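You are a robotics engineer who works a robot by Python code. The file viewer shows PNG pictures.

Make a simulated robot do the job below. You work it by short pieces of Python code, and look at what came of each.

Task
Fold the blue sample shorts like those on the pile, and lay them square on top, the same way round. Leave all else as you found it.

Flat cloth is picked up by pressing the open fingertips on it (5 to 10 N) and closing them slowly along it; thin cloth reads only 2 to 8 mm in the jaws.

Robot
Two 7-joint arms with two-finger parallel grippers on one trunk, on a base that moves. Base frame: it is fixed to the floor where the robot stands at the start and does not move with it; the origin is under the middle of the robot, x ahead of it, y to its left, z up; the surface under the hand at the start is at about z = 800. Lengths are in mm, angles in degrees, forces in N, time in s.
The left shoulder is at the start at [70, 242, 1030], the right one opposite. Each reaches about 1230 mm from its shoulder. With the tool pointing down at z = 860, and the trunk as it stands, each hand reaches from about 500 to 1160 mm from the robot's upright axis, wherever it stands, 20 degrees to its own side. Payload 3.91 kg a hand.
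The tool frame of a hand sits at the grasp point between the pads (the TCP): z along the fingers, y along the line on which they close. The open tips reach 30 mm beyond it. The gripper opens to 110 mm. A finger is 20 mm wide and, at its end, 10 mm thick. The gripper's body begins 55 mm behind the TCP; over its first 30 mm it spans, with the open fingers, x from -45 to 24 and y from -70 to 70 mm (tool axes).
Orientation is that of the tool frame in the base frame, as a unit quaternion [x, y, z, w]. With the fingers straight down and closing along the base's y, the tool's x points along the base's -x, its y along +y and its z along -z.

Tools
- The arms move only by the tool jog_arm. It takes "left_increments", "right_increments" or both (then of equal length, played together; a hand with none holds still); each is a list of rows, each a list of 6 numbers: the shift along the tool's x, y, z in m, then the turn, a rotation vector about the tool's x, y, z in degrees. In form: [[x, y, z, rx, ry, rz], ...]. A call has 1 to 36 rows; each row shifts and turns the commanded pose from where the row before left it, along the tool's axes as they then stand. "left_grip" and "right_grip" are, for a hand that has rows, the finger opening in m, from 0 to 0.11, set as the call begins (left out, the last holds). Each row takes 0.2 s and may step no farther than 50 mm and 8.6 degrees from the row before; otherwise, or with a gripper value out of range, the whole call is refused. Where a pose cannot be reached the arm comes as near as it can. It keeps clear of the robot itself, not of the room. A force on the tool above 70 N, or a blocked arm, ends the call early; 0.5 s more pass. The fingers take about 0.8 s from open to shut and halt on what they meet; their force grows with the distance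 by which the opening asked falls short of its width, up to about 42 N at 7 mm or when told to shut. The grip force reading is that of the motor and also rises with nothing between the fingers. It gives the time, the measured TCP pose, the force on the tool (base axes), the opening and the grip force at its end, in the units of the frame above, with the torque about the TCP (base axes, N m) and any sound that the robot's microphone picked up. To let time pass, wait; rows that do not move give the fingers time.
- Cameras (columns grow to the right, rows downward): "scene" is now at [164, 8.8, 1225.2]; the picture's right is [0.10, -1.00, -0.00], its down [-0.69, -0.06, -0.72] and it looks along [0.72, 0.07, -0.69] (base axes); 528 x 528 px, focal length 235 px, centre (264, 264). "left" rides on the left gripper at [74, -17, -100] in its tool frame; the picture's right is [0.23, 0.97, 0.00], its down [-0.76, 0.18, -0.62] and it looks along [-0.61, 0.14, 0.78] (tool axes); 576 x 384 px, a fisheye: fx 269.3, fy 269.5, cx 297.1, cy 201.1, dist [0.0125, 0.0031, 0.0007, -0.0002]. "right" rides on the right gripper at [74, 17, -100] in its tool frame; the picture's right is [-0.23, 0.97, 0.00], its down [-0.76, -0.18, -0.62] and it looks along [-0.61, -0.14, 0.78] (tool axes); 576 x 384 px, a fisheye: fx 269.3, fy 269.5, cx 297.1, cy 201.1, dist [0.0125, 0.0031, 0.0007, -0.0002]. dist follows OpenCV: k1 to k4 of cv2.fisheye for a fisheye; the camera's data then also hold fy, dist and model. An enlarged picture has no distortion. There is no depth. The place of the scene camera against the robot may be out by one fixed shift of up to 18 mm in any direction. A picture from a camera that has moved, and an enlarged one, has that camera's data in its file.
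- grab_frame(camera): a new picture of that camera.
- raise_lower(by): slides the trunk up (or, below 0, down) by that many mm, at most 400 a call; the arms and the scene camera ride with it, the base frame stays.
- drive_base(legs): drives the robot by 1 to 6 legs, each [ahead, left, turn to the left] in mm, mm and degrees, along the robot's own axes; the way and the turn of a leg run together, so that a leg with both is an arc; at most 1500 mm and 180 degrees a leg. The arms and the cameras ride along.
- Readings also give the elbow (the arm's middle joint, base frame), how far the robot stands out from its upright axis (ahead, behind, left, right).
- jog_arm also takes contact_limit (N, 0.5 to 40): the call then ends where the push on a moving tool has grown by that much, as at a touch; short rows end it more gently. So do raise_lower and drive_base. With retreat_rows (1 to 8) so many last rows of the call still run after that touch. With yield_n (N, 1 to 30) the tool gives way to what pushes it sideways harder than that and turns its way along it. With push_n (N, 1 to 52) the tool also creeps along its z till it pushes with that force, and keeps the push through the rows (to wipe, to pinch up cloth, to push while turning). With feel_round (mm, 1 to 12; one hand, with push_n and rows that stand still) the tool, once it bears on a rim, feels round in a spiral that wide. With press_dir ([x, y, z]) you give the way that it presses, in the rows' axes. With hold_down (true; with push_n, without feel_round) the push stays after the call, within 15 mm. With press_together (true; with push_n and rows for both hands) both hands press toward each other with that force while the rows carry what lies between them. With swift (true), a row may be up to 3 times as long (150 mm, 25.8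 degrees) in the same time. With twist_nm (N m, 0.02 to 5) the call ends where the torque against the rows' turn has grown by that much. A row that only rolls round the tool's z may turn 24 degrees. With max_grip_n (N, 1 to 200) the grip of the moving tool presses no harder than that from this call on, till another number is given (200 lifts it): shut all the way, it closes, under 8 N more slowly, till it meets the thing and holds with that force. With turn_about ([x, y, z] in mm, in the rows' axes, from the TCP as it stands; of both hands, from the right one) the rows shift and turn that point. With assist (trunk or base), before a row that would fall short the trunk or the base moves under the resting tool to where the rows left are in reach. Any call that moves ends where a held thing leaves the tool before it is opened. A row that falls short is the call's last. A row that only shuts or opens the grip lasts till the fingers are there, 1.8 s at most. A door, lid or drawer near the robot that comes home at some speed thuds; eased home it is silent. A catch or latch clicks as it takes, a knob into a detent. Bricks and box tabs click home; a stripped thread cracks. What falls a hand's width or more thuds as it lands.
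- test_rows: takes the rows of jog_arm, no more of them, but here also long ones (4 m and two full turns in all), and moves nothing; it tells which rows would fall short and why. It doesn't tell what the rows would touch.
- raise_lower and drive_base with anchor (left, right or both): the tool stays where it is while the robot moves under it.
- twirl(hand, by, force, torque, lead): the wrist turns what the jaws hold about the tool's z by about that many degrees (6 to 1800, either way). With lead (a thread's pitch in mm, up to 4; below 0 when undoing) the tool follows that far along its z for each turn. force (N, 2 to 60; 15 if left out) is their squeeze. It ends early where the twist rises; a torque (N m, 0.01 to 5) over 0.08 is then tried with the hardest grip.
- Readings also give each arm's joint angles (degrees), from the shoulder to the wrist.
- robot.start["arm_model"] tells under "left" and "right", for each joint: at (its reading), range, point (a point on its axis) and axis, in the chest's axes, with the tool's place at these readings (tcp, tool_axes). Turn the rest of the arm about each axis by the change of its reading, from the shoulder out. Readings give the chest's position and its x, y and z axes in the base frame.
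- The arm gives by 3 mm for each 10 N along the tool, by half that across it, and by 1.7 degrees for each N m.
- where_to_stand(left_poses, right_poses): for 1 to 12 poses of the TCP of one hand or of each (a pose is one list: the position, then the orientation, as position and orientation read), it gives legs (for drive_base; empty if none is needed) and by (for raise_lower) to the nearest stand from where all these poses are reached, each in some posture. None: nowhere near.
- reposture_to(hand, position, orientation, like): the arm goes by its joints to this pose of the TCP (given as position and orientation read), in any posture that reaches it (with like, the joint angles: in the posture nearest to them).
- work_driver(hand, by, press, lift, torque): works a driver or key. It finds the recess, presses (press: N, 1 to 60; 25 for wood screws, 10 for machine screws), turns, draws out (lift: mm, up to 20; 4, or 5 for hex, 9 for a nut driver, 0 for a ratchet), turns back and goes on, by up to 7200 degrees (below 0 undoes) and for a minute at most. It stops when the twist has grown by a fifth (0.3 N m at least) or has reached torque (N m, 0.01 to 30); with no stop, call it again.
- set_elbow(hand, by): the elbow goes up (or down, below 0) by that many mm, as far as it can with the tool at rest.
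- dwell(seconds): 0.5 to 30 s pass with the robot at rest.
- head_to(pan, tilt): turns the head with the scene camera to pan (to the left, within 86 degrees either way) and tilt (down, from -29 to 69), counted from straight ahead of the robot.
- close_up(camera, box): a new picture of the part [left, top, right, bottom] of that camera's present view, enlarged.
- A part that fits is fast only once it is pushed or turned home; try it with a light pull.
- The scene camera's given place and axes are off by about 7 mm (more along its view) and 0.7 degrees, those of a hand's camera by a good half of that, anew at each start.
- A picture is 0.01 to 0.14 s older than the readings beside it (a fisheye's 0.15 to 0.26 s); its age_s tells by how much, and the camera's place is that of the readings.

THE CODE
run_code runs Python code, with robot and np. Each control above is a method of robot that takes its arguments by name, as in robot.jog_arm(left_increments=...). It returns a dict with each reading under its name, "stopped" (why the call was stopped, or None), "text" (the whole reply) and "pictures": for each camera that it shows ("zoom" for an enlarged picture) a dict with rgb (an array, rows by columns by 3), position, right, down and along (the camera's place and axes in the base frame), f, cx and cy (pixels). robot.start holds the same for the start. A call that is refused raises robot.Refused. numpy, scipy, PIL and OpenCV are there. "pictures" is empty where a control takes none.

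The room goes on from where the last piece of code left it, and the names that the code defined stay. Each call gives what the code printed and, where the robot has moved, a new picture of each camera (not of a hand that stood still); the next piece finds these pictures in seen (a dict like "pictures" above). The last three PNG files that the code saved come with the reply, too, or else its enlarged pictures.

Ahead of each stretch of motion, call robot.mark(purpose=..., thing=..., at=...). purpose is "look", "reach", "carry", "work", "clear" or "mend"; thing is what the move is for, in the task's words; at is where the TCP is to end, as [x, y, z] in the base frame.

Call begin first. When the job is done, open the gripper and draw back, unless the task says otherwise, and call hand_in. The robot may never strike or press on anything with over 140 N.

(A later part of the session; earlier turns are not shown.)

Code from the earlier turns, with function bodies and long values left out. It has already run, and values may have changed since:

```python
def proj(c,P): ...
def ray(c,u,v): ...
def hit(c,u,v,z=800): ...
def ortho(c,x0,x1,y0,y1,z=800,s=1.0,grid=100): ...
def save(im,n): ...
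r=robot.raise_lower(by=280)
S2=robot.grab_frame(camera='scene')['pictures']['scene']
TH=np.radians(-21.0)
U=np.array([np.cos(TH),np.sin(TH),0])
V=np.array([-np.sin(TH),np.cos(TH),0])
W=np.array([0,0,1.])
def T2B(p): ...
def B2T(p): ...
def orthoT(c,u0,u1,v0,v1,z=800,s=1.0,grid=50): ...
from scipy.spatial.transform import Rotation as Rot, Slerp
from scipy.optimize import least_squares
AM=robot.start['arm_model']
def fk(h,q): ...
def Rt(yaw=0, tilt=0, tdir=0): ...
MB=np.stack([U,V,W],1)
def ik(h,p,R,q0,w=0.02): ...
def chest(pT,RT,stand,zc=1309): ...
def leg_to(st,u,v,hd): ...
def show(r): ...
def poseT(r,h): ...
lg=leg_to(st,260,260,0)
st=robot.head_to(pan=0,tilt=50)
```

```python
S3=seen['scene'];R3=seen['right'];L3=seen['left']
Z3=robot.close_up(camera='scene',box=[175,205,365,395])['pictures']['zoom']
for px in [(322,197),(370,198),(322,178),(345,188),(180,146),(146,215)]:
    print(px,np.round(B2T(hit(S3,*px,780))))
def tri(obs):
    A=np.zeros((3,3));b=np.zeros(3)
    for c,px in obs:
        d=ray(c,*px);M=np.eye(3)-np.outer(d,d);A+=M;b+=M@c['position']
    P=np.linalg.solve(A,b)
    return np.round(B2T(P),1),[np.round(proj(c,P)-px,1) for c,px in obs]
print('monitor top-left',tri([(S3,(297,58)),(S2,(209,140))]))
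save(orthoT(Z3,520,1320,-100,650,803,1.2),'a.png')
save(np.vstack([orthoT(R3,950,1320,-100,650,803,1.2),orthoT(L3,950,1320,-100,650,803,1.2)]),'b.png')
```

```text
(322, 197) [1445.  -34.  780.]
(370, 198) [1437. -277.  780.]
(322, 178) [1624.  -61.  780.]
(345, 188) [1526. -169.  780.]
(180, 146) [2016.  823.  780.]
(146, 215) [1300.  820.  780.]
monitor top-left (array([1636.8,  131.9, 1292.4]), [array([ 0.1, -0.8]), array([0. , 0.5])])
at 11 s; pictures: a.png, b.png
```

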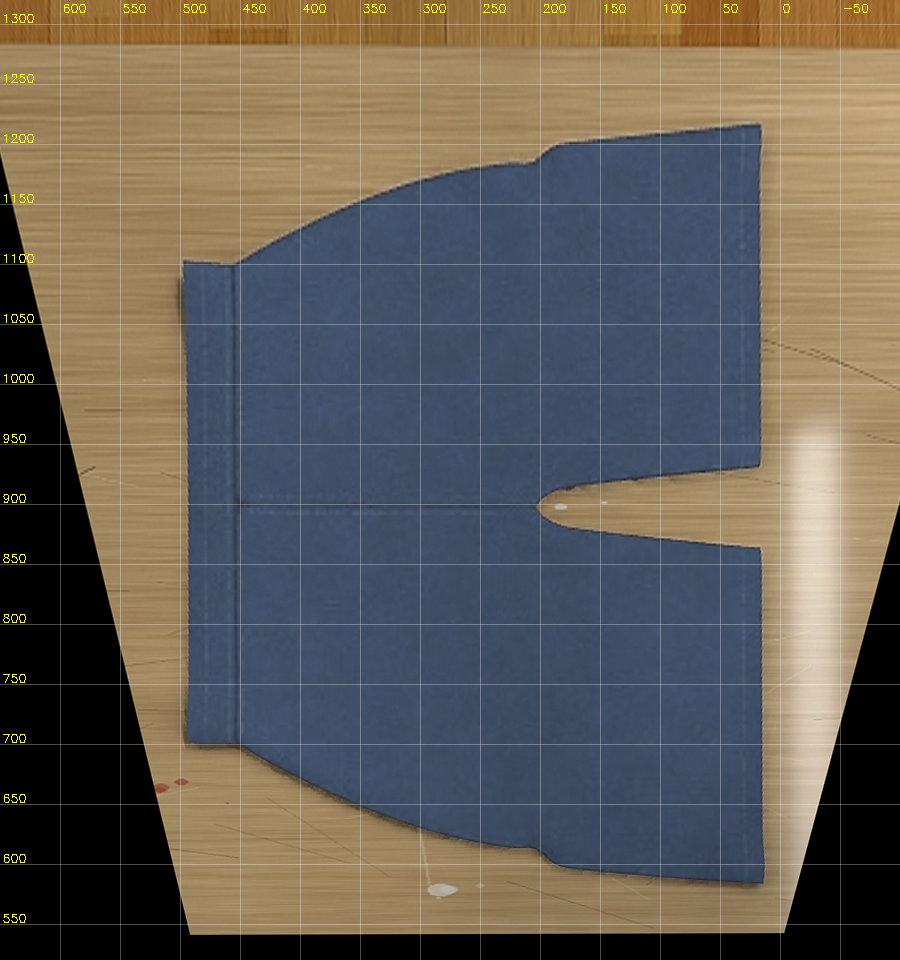

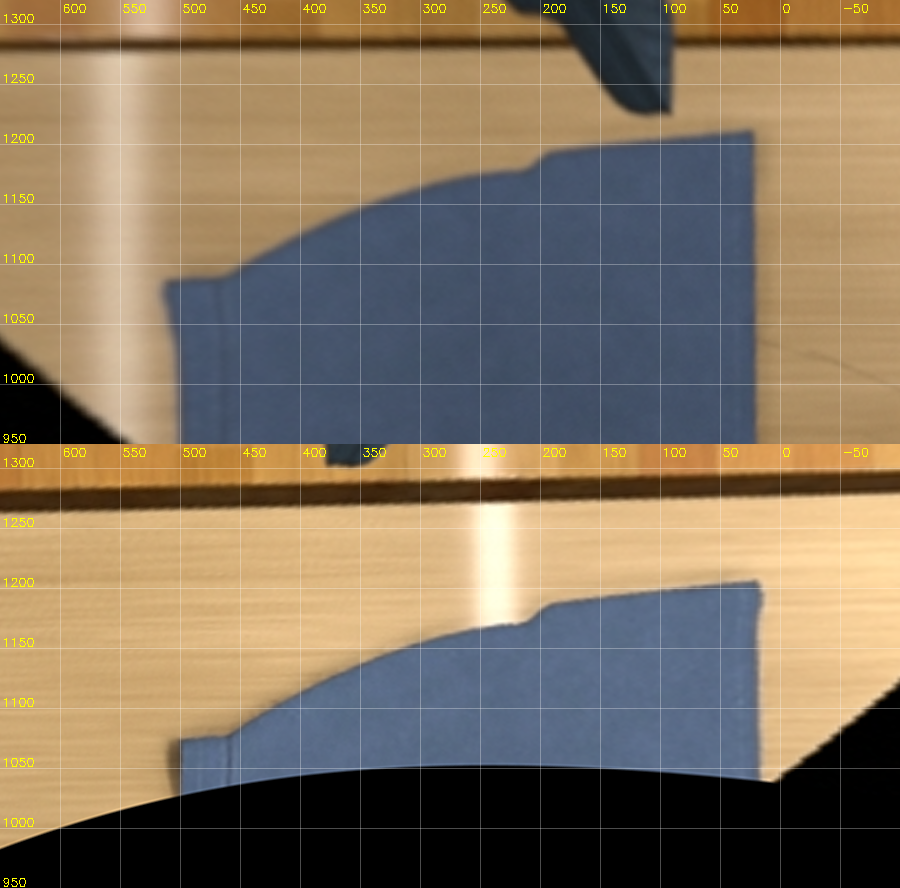

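```python
def tcp_of(tip,R): return np.array(tip,float)-30*R[:,2]
def quatB(R): return Rot.from_matrix(MB@R).as_quat().tolist()
def rows_of(p0,R0,poses):
    rows=[];p,R=p0,R0
    for p1,R1 in poses:
        rows.append([float(x) for x in np.r_[R.T@(p1-p)/1000,Rot.from_matrix(R.T@R1).as_rotvec(degrees=True)]]);p,R=p1,R1
    return rows
def chk(rows):
    a=np.array(rows);return round(np.linalg.norm(a[:,:3],axis=1).max()*1000,1),round(np.linalg.norm(a[:,3:],axis=1).max(),2),len(rows)
Rg=Rt(180,-25)
pR=tcp_of([1180,55,990],Rg)
q,e=ik('right',*chest(pR,Rg,(257,261,0.2)),np.array([65,25,-65,60,76,-105,-143.]));print(np.round(q),e)
robot.mark(purpose='reach',thing='blue sample shorts, far hem corner',at=T2B(pR).tolist())
try:
    st=robot.reposture_to(hand='right',position=T2B(pR).tolist(),orientation=quatB(Rg),like=[float(x) for x in q]);show(st)
except robot.Refused as ex: print('refused',ex)
```

```text
[  72.   24.  -68.   57.   82. -115. -147.] 0.0013992589120397705
t 18.7 stopped None base [257. 261.] 0.2 chest z 1309.9
  left tcp [1133.6  550.5 1227.5] tip [1133.5  550.5 1197.5] z [-0. -0. -1.] F [-0.6 -0.4  1. ] w 109.8 g 0.2 q [  75.   39.  -53.   88.   76. -116.   42.]
  right tcp [1192.6   54.6 1016.8] tip [1179.9   54.5  989.6] z [-0.42 -0.   -0.91] F [-0.6 -0.  -0.9] w 110.2 g 0.0 q [  72.   24.  -66.   60.   82. -116. -145.]
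at 19 s; pictures: scene, right
```

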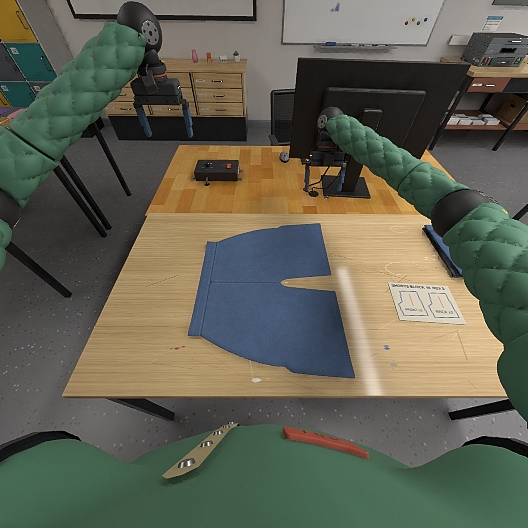

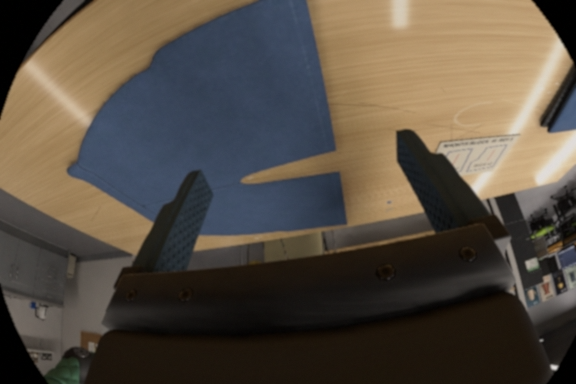

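```python
def sm(t): return t*t*(3-2*t)
def ramp(n,a=0.2):
    t=(np.arange(n)+.5)/n;w=np.minimum(1,np.minimum(t,1-t)/a+0.15);return np.cumsum(w)/w.sum()
def line(p0,R0,p1,R1,n,s=None):
    s=ramp(n) if s is None else s
    rv=Rot.from_matrix(R1@R0.T).as_rotvec()
    return [(p0+(p1-p0)*k,Rot.from_rotvec(rv*k).as_matrix()@R0) for k in s]
n=27;s=ramp(n,0.12)
pl,Rl=poseT(st,'left');pr,Rr=poseT(st,'right')
tl=tcp_of([1067,458,855],Rg);tr=tcp_of([1188,60,855],Rg)
PL=[(pl+(tl-pl)*k,Rt(-180*k,-25*k**2)) for k in s]
PR=line(pr,Rr,tr,Rg,n)
rl=rows_of(pl,Rl,PL);rr=rows_of(pr,Rr,PR);print(chk(rl),chk(rr))
print(robot.test_rows(left_increments=rl,right_increments=rr)['text'])
```

```text
(np.float64(14.7), np.float64(7.52), 27) (np.float64(5.8), np.float64(0.01), 27)
every row is in reach
at 19 s; pictures: scene
```

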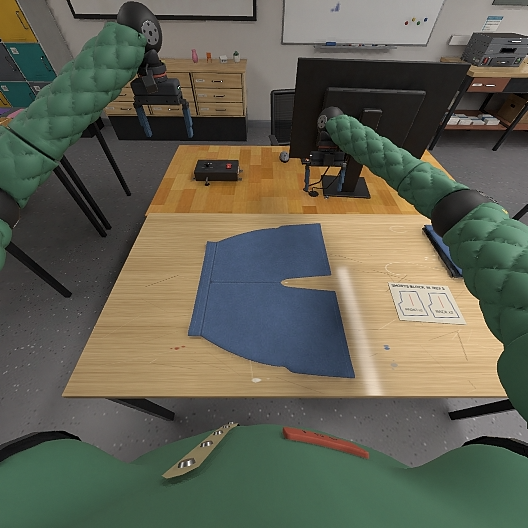

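```python
robot.mark(purpose='reach',thing='blue sample shorts, far waist and hem corners',at=T2B(tl).tolist())
st=robot.jog_arm(left_increments=rl,right_increments=rr,left_grip=0.054,right_grip=0.054);show(st)
L4=robot.grab_frame(camera='left')['pictures']['left'];R4=robot.grab_frame(camera='right')['pictures']['right']
save(np.hstack([orthoT(L4,950,1150,380,560,804,3,20),orthoT(R4,1060,1260,-30,150,803,3,20)]),'a.png')
```

```text
t 25.2 stopped None base [257. 261.] 0.2 chest z 1309.5
  left tcp [1078.5  456.7  883.8] tip [1065.7  456.7  856.6] z [-0.42 -0.   -0.91] F [-0.1 -0.8  0. ] w 54.7 g 0.0 q [  69.   34.  -82.   78.   90. -100. -136.]
  right tcp [1200.6   59.6  882.7] tip [1187.9   59.7  855.5] z [-0.42  0.   -0.91] F [-0.3 -0.1  0.1] w 53.9 g 0.0 q [  72.   22.  -81.   51.   87. -102. -150.]
at 25 s; pictures: scene, right, left, a.png
```

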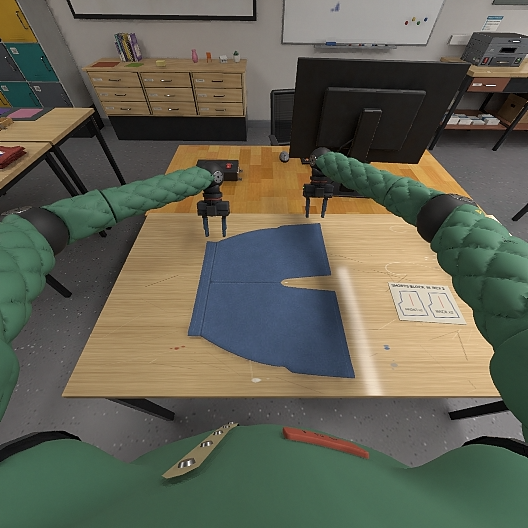

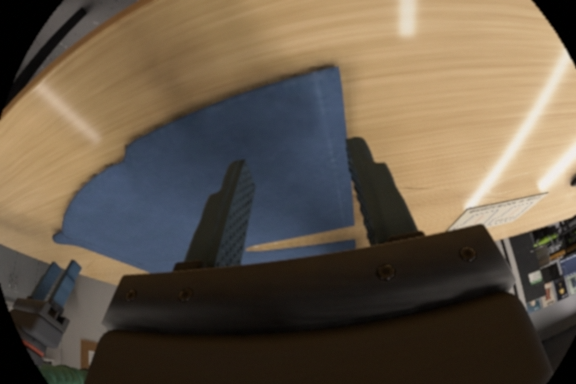

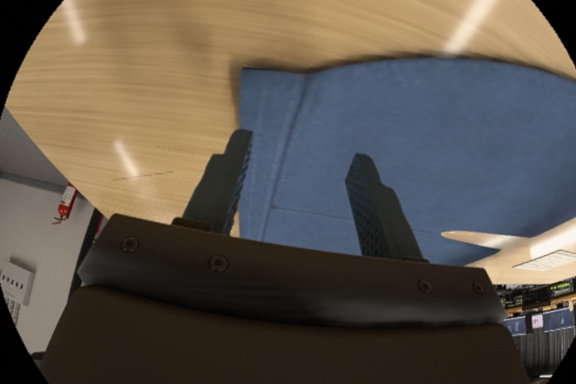

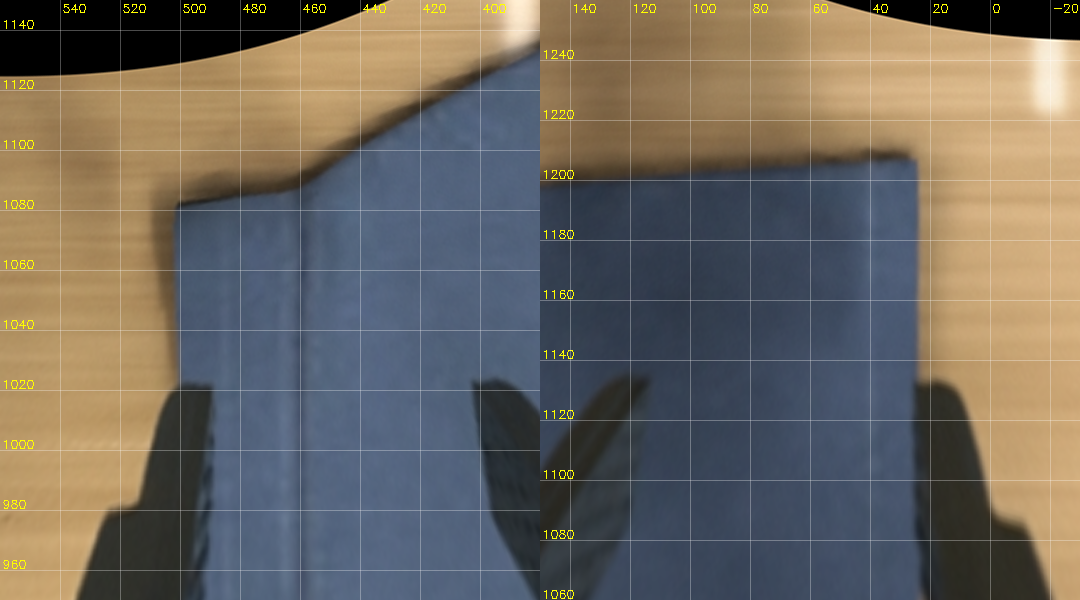

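```python
def go(st,L=None,R=None,n=8,**kw):
    a={}
    for h,t in (('left',L),('right',R)):
        if t is None: continue
        p,Rr=poseT(st,h)
        poses=t if isinstance(t,list) else line(p,Rr,tcp_of(t[0],t[1]),t[1],n)
        a[h+'_increments']=rows_of(p,Rr,poses)
    r=robot.jog_arm(**a,**kw);show(r);return r
robot.mark(purpose='reach',thing='blue sample shorts, far waist and hem corners',at=T2B(tcp_of([1069,460,805],Rg)).tolist())
st=go(st,L=([1069,460,815],Rg),R=([1188,65,815],Rg),n=5)
dn=(Rg.T@np.array([0,0,-1.])).tolist()
Z=[[0.]*6]
st=robot.jog_arm(left_increments=Z*7,right_increments=Z*7,push_n=7,press_dir=dn);show(st);print(st['text'][:300])
```

```text
t 26.8 stopped None base [257. 261.] 0.2 chest z 1310.0
  left tcp [1081.4  460.7  841.6] tip [1068.7  460.7  814.4] z [-0.42 -0.   -0.91] F [-0.7  0.6  0.4] w 54.7 g 0.1 q [  66.   32.  -82.   75.   88.  -98. -138.]
  right tcp [1200.7   64.9  843.4] tip [1188.1   64.9  816.2] z [-0.42  0.   -0.91] F [-0.4  0.2  0.1] w 53.9 g 0.0 q [  70.   20.  -82.   48.   87. -100. -152.]
t 28.9 stopped None base [257. 261.] 0.2 chest z 1309.9
  left tcp [1082.6  458.6  834.2] tip [1069.9  458.7  807. ] z [-0.42  0.   -0.91] F [ 0.  -0.4  7.4] w 53.5 g 0.0 q [  66.   32.  -82.   74.   88.  -98. -138.]
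  right tcp [1200.8   65.6  832.7] tip [1188.2   65.5  805.5] z [-0.42 -0.   -0.91] F [-1.   0.8  9.1] w 53.8 g 0.0 q [  70.   19.  -82.   46.   86.  -99. -153.]
time: 28.9
left_position: [1175.0, 40.2, 834.2]
left_orientation: [0.96, -0.178, -0.212, -0.041]
left_force: [-0.1, -0.4, 7.4]
left_mean force: [-0.51, 0.47, 3.99]
left_wrist_torque: [0.09, 0.01, 0.01]
left_width: 53.5
left_finger_force: 0.0
left_joint angles: [66.0, 32.0, -82.4, 73.9, 87.9, -97.7,
at 29 s; pictures: scene, right, left
```

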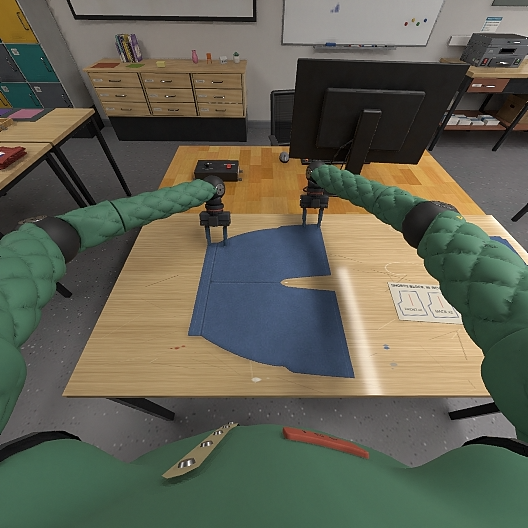

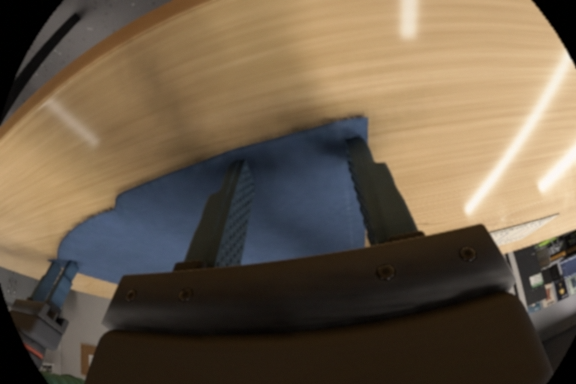

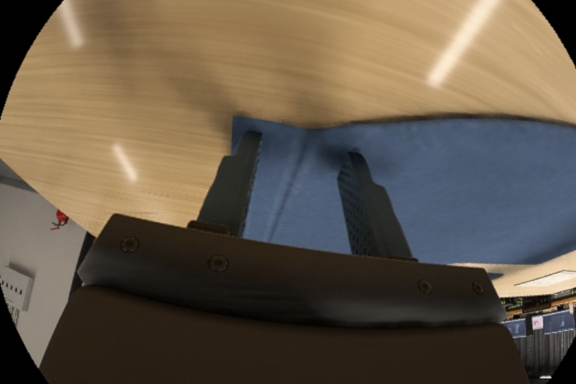

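```python
def shift_rows(R,d,n): return [[float(x) for x in np.r_[R.T@np.array(d)/1000/n,0,0,0]]]*n
robot.mark(purpose='work',thing='blue sample shorts, pinch the far corners',at=T2B([1082,436,834]).tolist())
st=robot.jog_arm(left_increments=shift_rows(Rg,[0,-22,0],5)+Z*5,right_increments=shift_rows(Rg,[0,22,0],5)+Z*5,left_grip=0,right_grip=0,max_grip_n=7.5,push_n=7,press_dir=dn);show(st)
```

```text
t 31.4 stopped None base [257. 261.] 0.2 chest z 1309.9
  left tcp [1082.9  439.3  834.7] tip [1070.3  439.5  807.5] z [-0.42  0.   -0.91] F [-0.3 -0.   5.6] w 20.4 g 2.4 q [  66.   30.  -82.   74.   88.  -98. -137.]
  right tcp [1200.9   86.5  832.7] tip [1188.1   86.5  805.5] z [-0.42  0.   -0.91] F [-1.6 -1.1  8.3] w 22.6 g 1.0 q [  70.   17.  -82.   45.   86. -100. -152.]
at 32 s; pictures: scene, right, left
```

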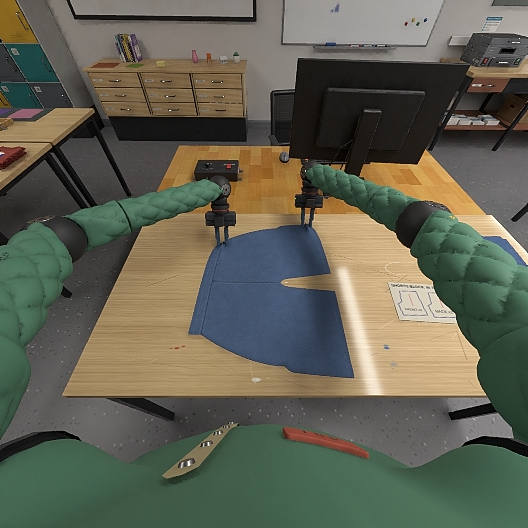

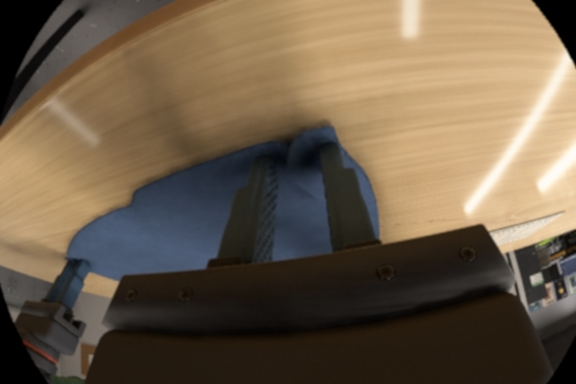

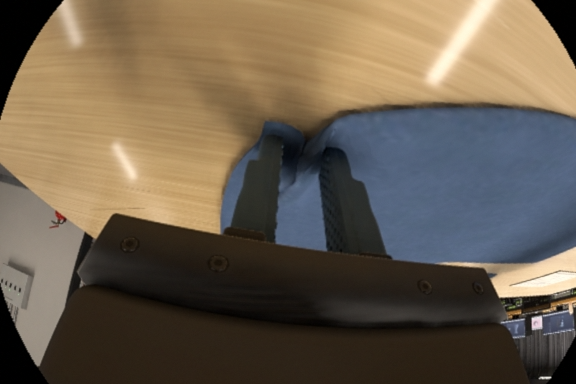

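```python
st=robot.jog_arm(left_increments=Z*7,right_increments=Z*7,left_grip=0,right_grip=0,push_n=7,press_dir=dn);show(st)
a=robot.close_up(camera='left',box=[220,80,380,240]);b=robot.close_up(camera='right',box=[220,80,380,240])
```

```text
t 33.9 stopped None base [257. 261.] 0.2 chest z 1309.9
  left tcp [1082.5  439.4  834.7] tip [1069.9  439.5  807.5] z [-0.42  0.   -0.91] F [ 1.1 -0.6  8.5] w 5.3 g 7.7 q [  66.   30.  -82.   74.   88.  -98. -137.]
  right tcp [1200.4   86.8  832.7] tip [1187.6   86.7  805.6] z [-0.43 -0.   -0.9 ] F [-0.9  0.4  6.1] w 4.5 g 14.2 q [  70.   17.  -82.   45.   86. -100. -153.]
at 34 s; pictures: scene, right, left, 042_zoom.png, 043_zoom.png
```

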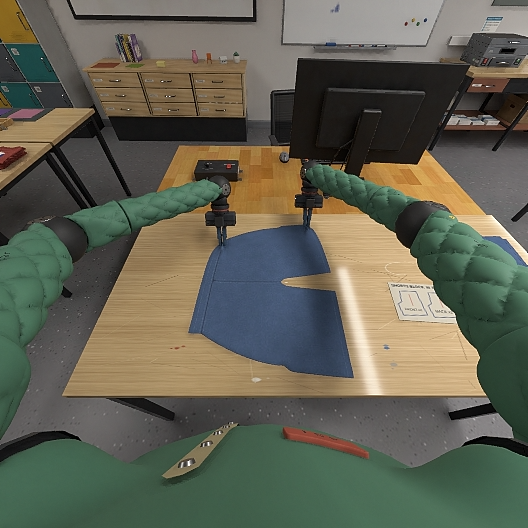

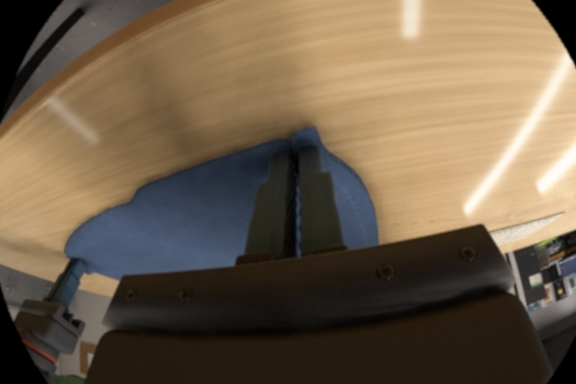

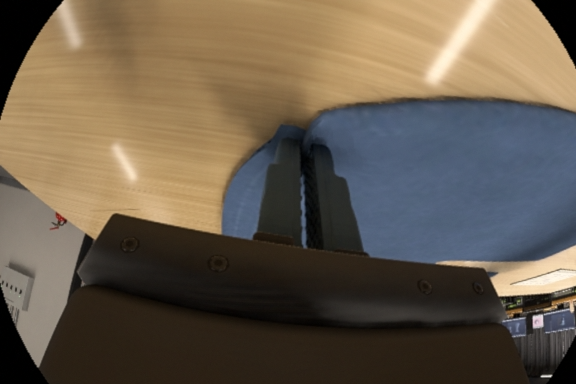

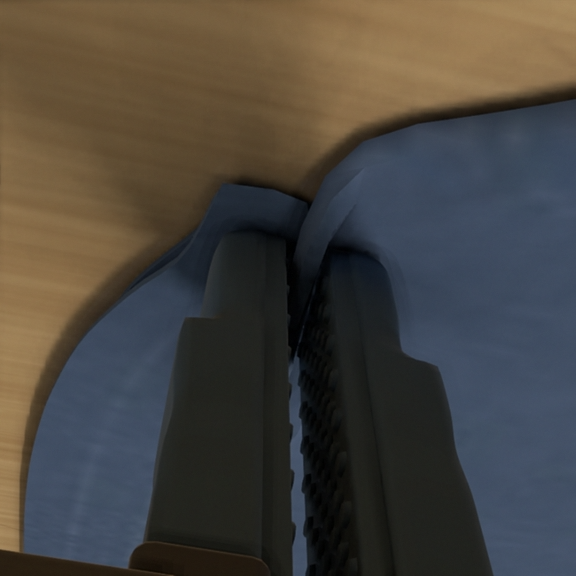

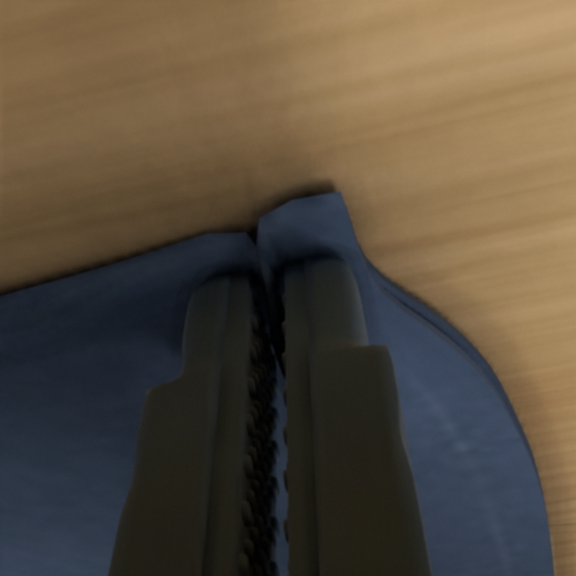

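```python
def bez(P,s):
    P=[np.array(p,float) for p in P]
    out=[]
    for t in s:
        Q=P
        while len(Q)>1: Q=[a*(1-t)+b*t for a,b in zip(Q[:-1],Q[1:])]
        out.append(Q[0])
    return out
def tipT(st,h):
    p,R=poseT(st,h);return p+30*R[:,2]
n=12;s=ramp(n,0.25)
def mk(P,s,t0,t1,yaw=180,tdir=0):
    return [(tcp_of(p,Rt(yaw,t0+(t1-t0)*k,tdir)),Rt(yaw,t0+(t1-t0)*k,tdir)) for p,k in zip(bez(P,s),s)]
PL=mk([tipT(st,'left'),[1048,439,890],[993,439,932]],s,-25,8)
PR=mk([tipT(st,'right'),[1145,87,965],[993,87,1045]],s,-25,8)
robot.mark(purpose='work',thing='blue sample shorts, fold far leg onto near leg',at=T2B([993,439,962]).tolist())
st=go(st,L=PL,R=PR,max_grip_n=25,left_grip=0,right_grip=0)
```

```text
t 37.3 stopped None base [257. 261.] 0.2 chest z 1307.7
  left tcp [987.2 438.1 955.6] tip [991.3 438.  925.9] z [ 0.14 -0.   -0.99] F [-0.2 -0.6 -0.7] w 4.3 g 25.1 q [  68.   46.  -80.  112.   66.  -86. -116.]
  right tcp [ 990.5   87.3 1069.9] tip [ 994.8   87.5 1040.2] z [ 0.14  0.01 -0.99] F [ 0.3  0.7 -0.2] w 3.0 g 26.6 q [  75.   47.  -76.  114.   74.  -93. -115.]
at 37 s; pictures: scene, right, left
```

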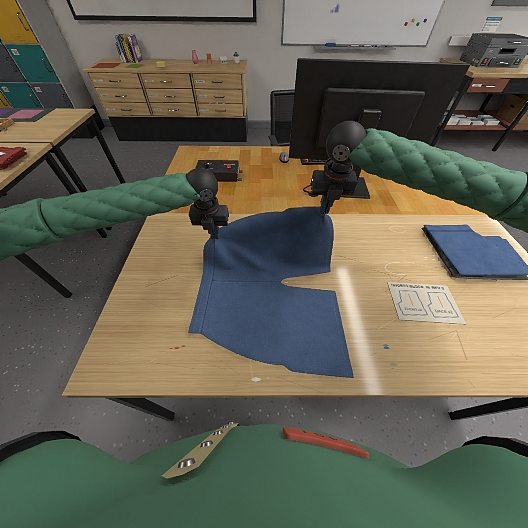

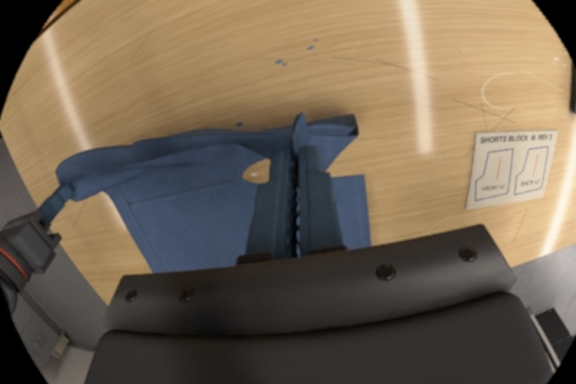

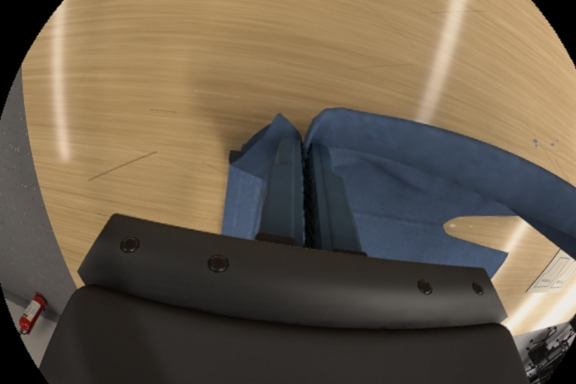

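```python
robot.mark(purpose='work',thing='blue sample shorts, fold far leg onto near leg',at=T2B([785,438,956]).tolist())
st=robot.drive_base(legs=[[-203,0,0]]);show(st)
S5=robot.grab_frame(camera='scene')['pictures']['scene']
Z5=robot.close_up(camera='scene',box=[175,150,365,340])['pictures']['zoom']
save(Z5['rgb'],'a.png');save(orthoT(Z5,520,1020,-50,600,803,1.4),'b.png')
```

```text
t 39.7 stopped None base [ 59. 260.] 0.8 chest z 1309.2
  left tcp [784.8 438.4 956.2] tip [789.  438.3 926.5] z [ 0.14 -0.   -0.99] F [ 0.6 -0.5 -0.8] w 4.0 g 24.5 q [  68.   46.  -80.  112.   66.  -86. -116.]
  right tcp [ 785.9   87.9 1073.2] tip [ 790.2   88.1 1043.5] z [ 0.14  0.01 -0.99] F [ 0.4  1.5 -0.1] w 3.0 g 26.4 q [  75.   47.  -76.  114.   74.  -93. -115.]
at 40 s; pictures: scene, right, left, a.png, b.png
```

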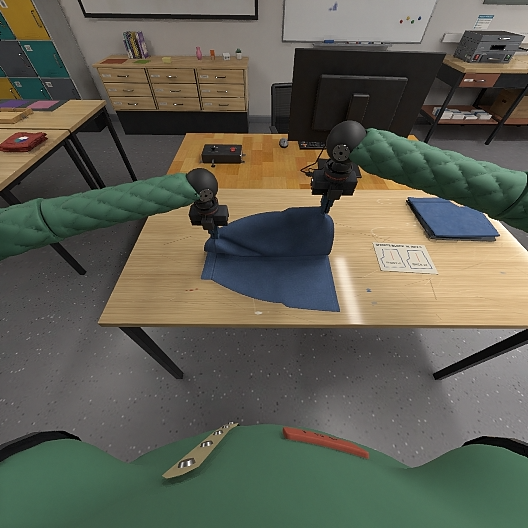

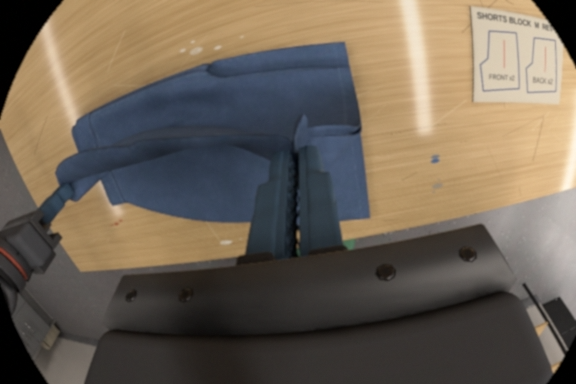

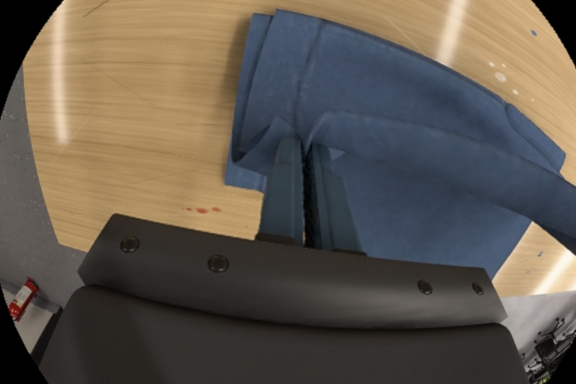

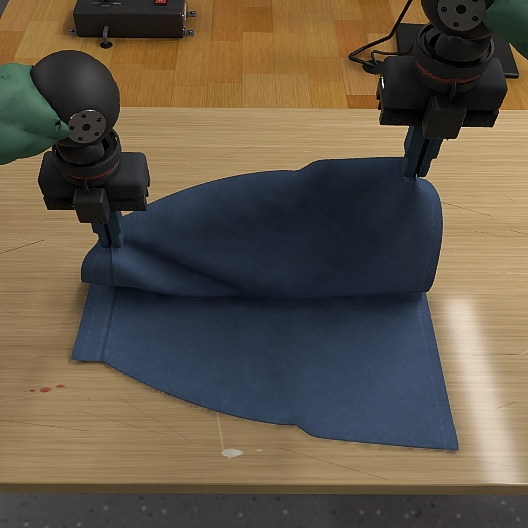

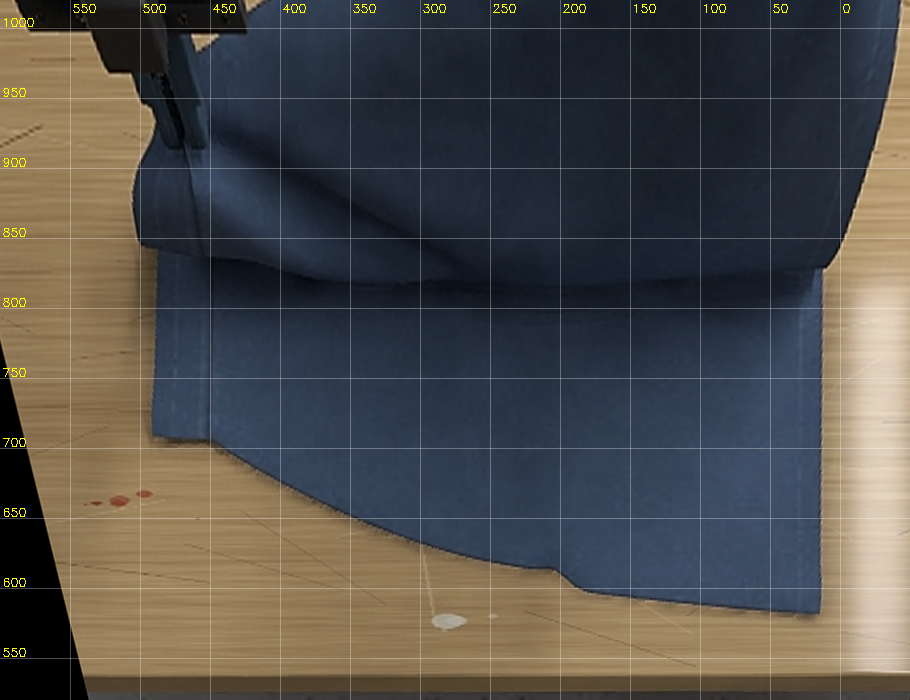

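```python
L5=seen['left'];R5=seen['right']
save(orthoT(L5,520,1020,-50,600,805,1.4),'a.png');save(orthoT(R5,520,1020,-50,600,805,1.4),'b.png')
a=robot.close_up(camera='left',box=[200,0,400,200])['pictures']['zoom'];save(a['rgb'],'c.png')
```

```text
at 41 s; pictures: a.png, b.png, c.png
```

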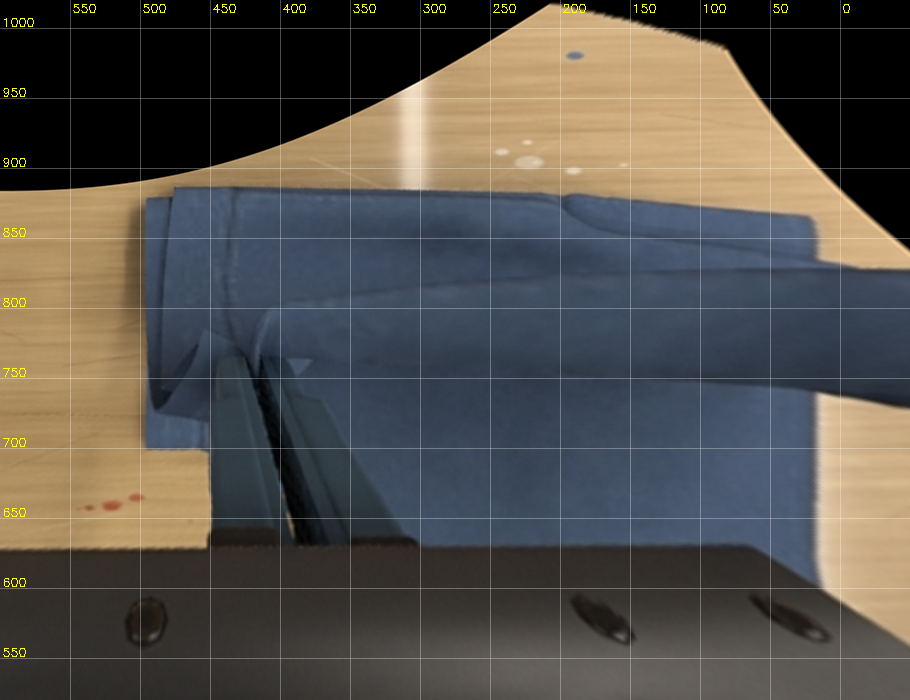

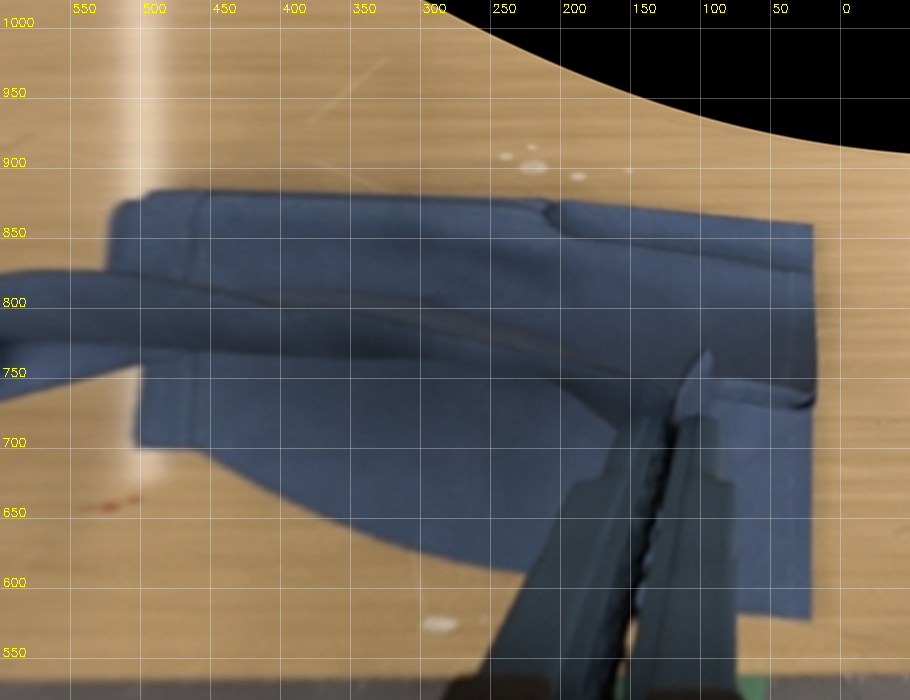

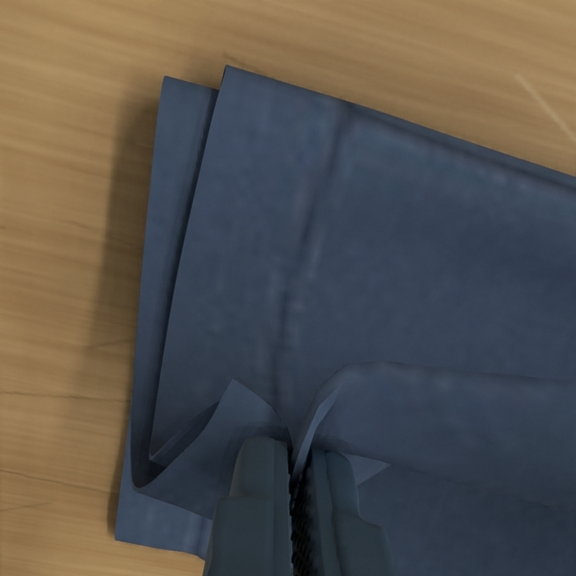

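```python
n=9;s=ramp(n,0.25)
PL=mk([tipT(st,'left'),[850,439,965],[912,439,965]],s,8,55)
PR=mk([tipT(st,'right'),[850,87,1080],[908,87,1080]],s,8,55)
robot.mark(purpose='work',thing='blue sample shorts, bring the fold onto the centre seam',at=T2B(PL[-1][0]).tolist())
st=go(st,L=PL,R=PR)
Z6=robot.close_up(camera='scene',box=[175,150,365,340])['pictures']['zoom']
```

```text
t 42.9 stopped None base [ 60. 260.] 0.8 chest z 1308.6
  left tcp [886.3 438.3 985.2] tip [910.8 438.4 968. ] z [ 0.82  0.   -0.57] F [-0.6 -0.9  0.3] w 4.0 g 24.5 q [  64.   47.  -81.  113.   16.  -68. -102.]
  right tcp [ 884.5   88.1 1096. ] tip [ 909.    88.1 1078.7] z [ 0.82 -0.   -0.58] F [-0.3 -0.1 -0.6] w 3.0 g 26.6 q [  71.   48.  -79.  118.   25.  -74. -106.]
at 43 s; pictures: scene, right, left, 053_zoom.png
```

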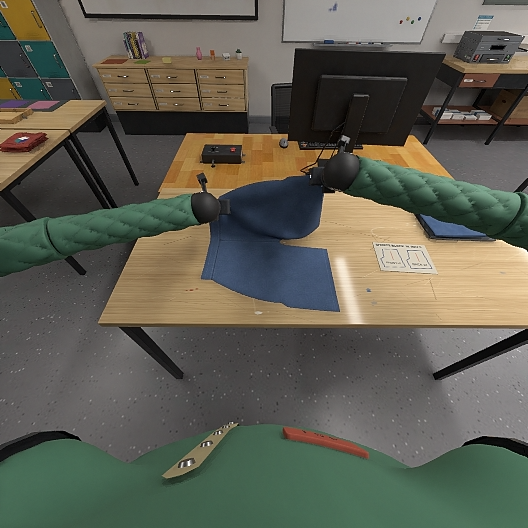

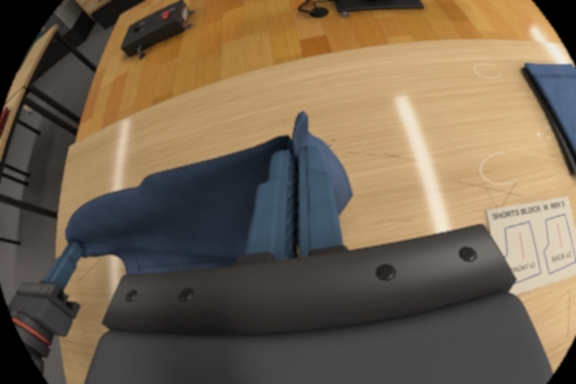

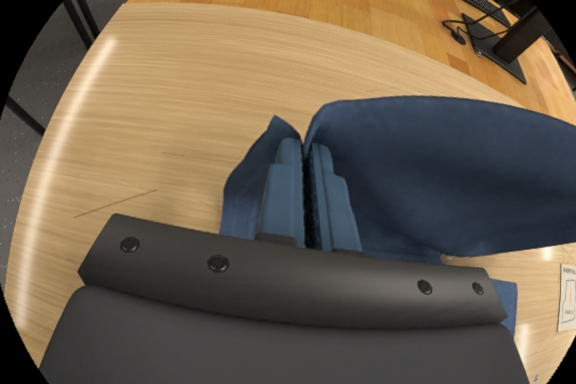

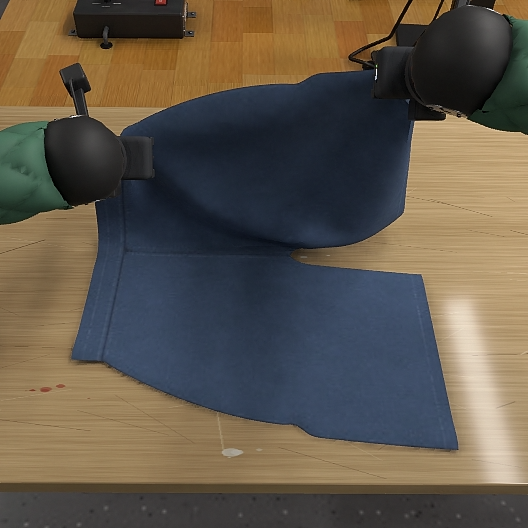

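```python
R6=seen['right'];L6=seen['left']
print(tri([(Z6,(403,213)),(R6,(352,195))]))
for px in [(403,213),(423,275),(458,449),(71,359),(290,256),(127,251)]: print(px,np.round(B2T(hit(Z6,*px,804))))
a=robot.close_up(camera='right',box=[240,90,400,250])
```

```text
(array([951.8,  39.2, 841.5]), [array([-4.2, -1. ]), array([4.3, 0.6])])
(403, 213) [992.  20. 804.]
(423, 275) [859.  11. 804.]
(458, 449) [582.  15. 804.]
(71, 359) [708. 491. 804.]
(290, 256) [896. 201. 804.]
(127, 251) [905. 442. 804.]
at 44 s; pictures: 055_zoom.png
```

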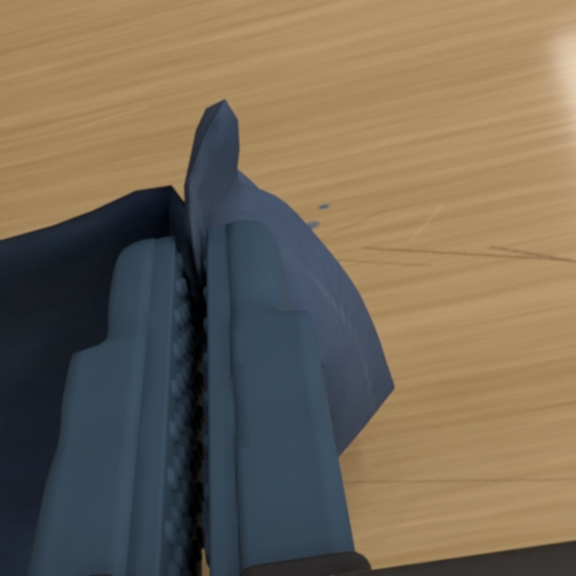

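```python
def poly(P,s):
    from scipy.interpolate import PchipInterpolator
    P=np.array(P,float);t=np.linspace(0,1,len(P));return PchipInterpolator(t,P)(s)
def mk2(P,s,yaw=180,tdir=0):
    return [(tcp_of(a[:3],Rt(yaw,a[3],tdir)),Rt(yaw,a[3],tdir)) for a in poly(P,s)]
n=20;s=ramp(n,0.2)
PL=mk2([[*tipT(st,'left'),55],[862,439,948,57],[822,439,904,60],[783,439,866,63],[745,439,834,65]],s)
PR=mk2([[*tipT(st,'right'),55],[828,87,1064,57],[755,87,990,60],[688,87,910,63],[626,87,834,65]],s)
rl=rows_of(*poseT(st,'left'),PL);rr=rows_of(*poseT(st,'right'),PR);print(chk(rl),chk(rr))
tx=robot.test_rows(left_increments=rl,right_increments=rr)['text'];print(tx)
if tx.startswith('every row'):
    robot.mark(purpose='work',thing='blue sample shorts, lay far leg on near leg',at=T2B(PL[-1][0]).tolist())
    st=go(st,L=PL,R=PR)
    Z7=robot.close_up(camera='scene',box=[175,180,365,340])['pictures']['zoom']
```

```text
(np.float64(15.0), np.float64(0.74), 20) (np.float64(27.2), np.float64(0.74), 20)
every row is in reach
t 48.7 stopped None base [ 60. 260.] 0.8 chest z 1308.8
  left tcp [718.8 440.5 843. ] tip [745.9 440.4 830.1] z [ 0.9  -0.   -0.43] F [ 0.3  0.  -0.1] w 4.3 g 25.1 q [ 46.  51. -88. 122. -19. -71. -85.]
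  right tcp [601.6  85.9 845.3] tip [628.8  86.1 832.6] z [ 0.91  0.01 -0.42] F [ 0.7  0.4 -0.6] w 3.0 g 26.0 q [ 43.  54. -96. 133. -28. -82. -82.]
at 49 s; pictures: scene, right, left, 058_zoom.png
```

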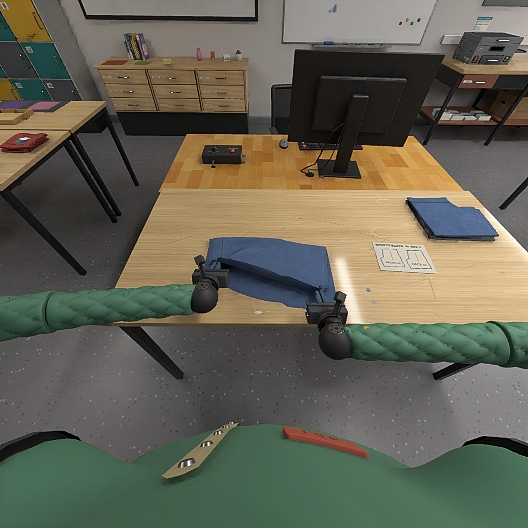

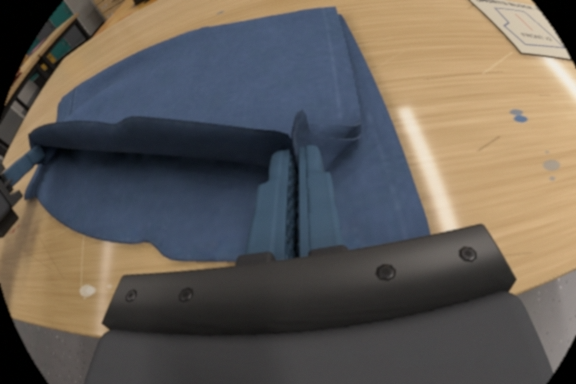

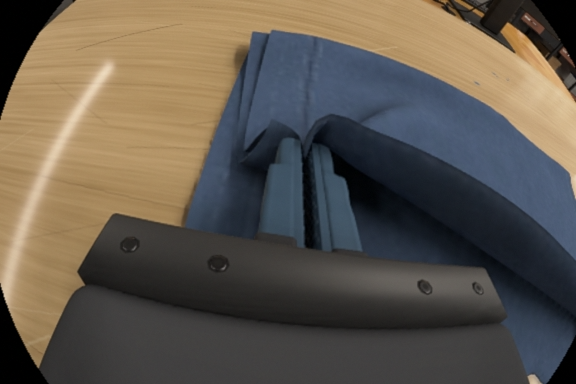

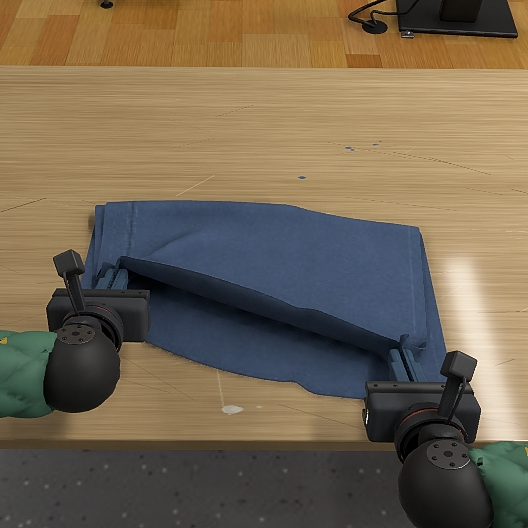

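```python
L7=seen['left'];R7=seen['right']
save(orthoT(Z7,520,1020,-50,600,810,1.4),'a.png');save(np.hstack([orthoT(L7,640,960,300,560,812,2),orthoT(R7,560,880,-30,230,810,2)]),'b.png')
print('notch top',tri([(Z7,(297,308)),(R7,(128,117))]))
```

```text
notch top (array([681.7, 202.4, 860.5]), [array([ 0.1, -0.1]), array([-0. ,  0.2])])
at 49 s; pictures: a.png, b.png
```

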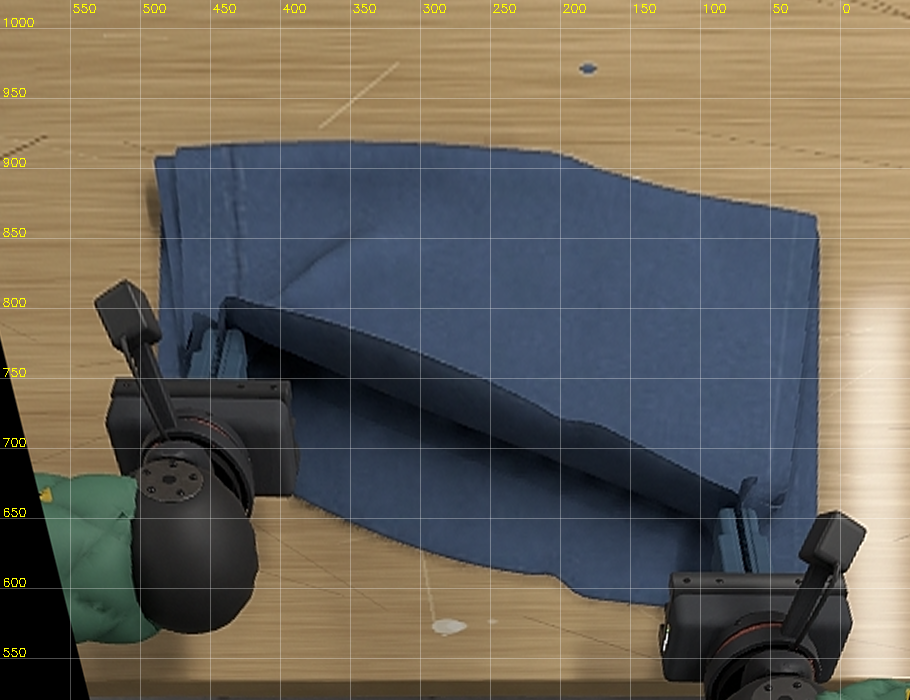

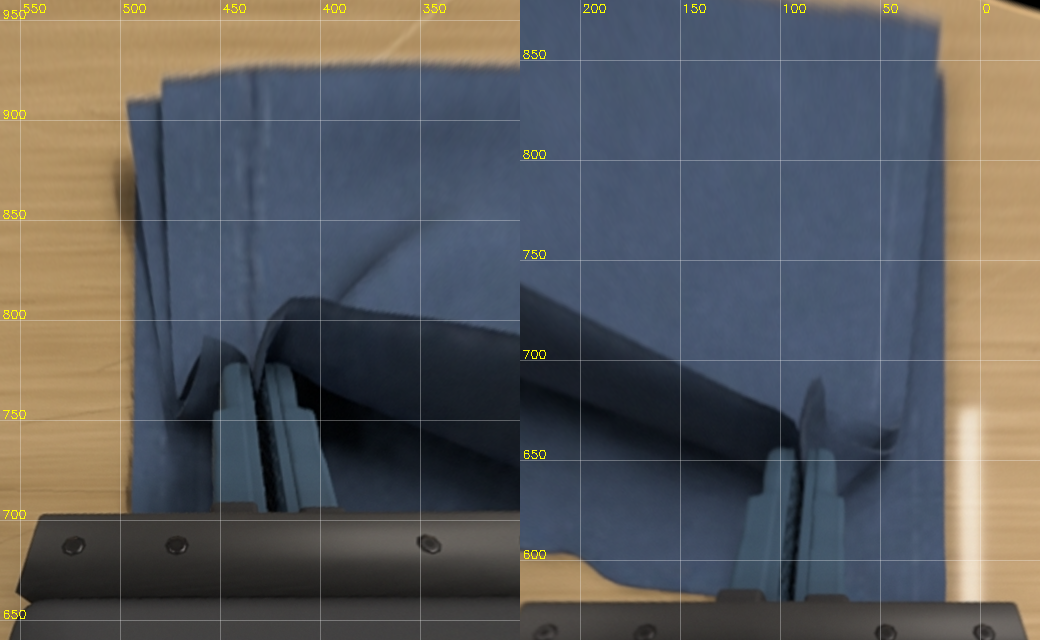

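```python
R70=Rt(180,70)
robot.mark(purpose='work',thing='blue sample shorts, lay far leg on near leg',at=T2B(tcp_of([728,442,831],R70)).tolist())
st=go(st,L=([728,442,831],R70),R=([619,84,830],R70),n=4)
robot.mark(purpose='clear',thing='blue sample shorts',at=T2B(tcp_of([640,445,880],Rt(180,55))).tolist())
s=np.r_[0,0,0,ramp(9,0.25)]
PL=mk2([[*tipT(st,'left'),70],[690,443,830,68],[660,444,842,63],[640,445,880,55]],s)
PR=mk2([[*tipT(st,'right'),70],[582,84,829,68],[556,84,842,63],[545,84,880,55]],s)
st=go(st,L=PL,R=PR,left_grip=0.06,right_grip=0.06)
Z8=robot.close_up(camera='scene',box=[175,180,365,340])['pictures']['zoom']
save(Z8['rgb'],'a.png');save(orthoT(Z8,520,1020,-50,600,810,1.4),'b.png')
```

```text
t 50.0 stopped None base [ 60. 260.] 0.8 chest z 1309.2
  left tcp [700.  441.4 841.9] tip [728.3 441.5 831.9] z [ 0.94  0.   -0.33] F [ 0.5 -0.2 -0.2] w 4.3 g 24.8 q [ 43.  51. -89. 123. -28. -73. -82.]
  right tcp [588.9  84.8 839.8] tip [617.2  84.8 829.7] z [ 0.94 -0.   -0.34] F [-0.5  0.1  0. ] w 3.0 g 26.3 q [ 41.  54. -97. 132. -36. -83. -79.]
t 52.7 stopped None base [ 60. 260.] 0.8 chest z 1309.3
  left tcp [615.2 445.7 894.9] tip [639.8 445.6 877.7] z [ 0.82 -0.   -0.57] F [-0.5 -0.9  0.1] w 59.3 g 0.1 q [ 46.  56. -88. 137.  -8. -80. -90.]
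  right tcp [520.9  84.5 890.3] tip [545.9  84.3 873.6] z [ 0.83 -0.01 -0.56] F [-0.4  0.4  0.8] w 60.4 g 0.1 q [ 42.  56. -96. 144. -19. -90. -86.]
at 53 s; pictures: scene, right, left, a.png, b.png
```

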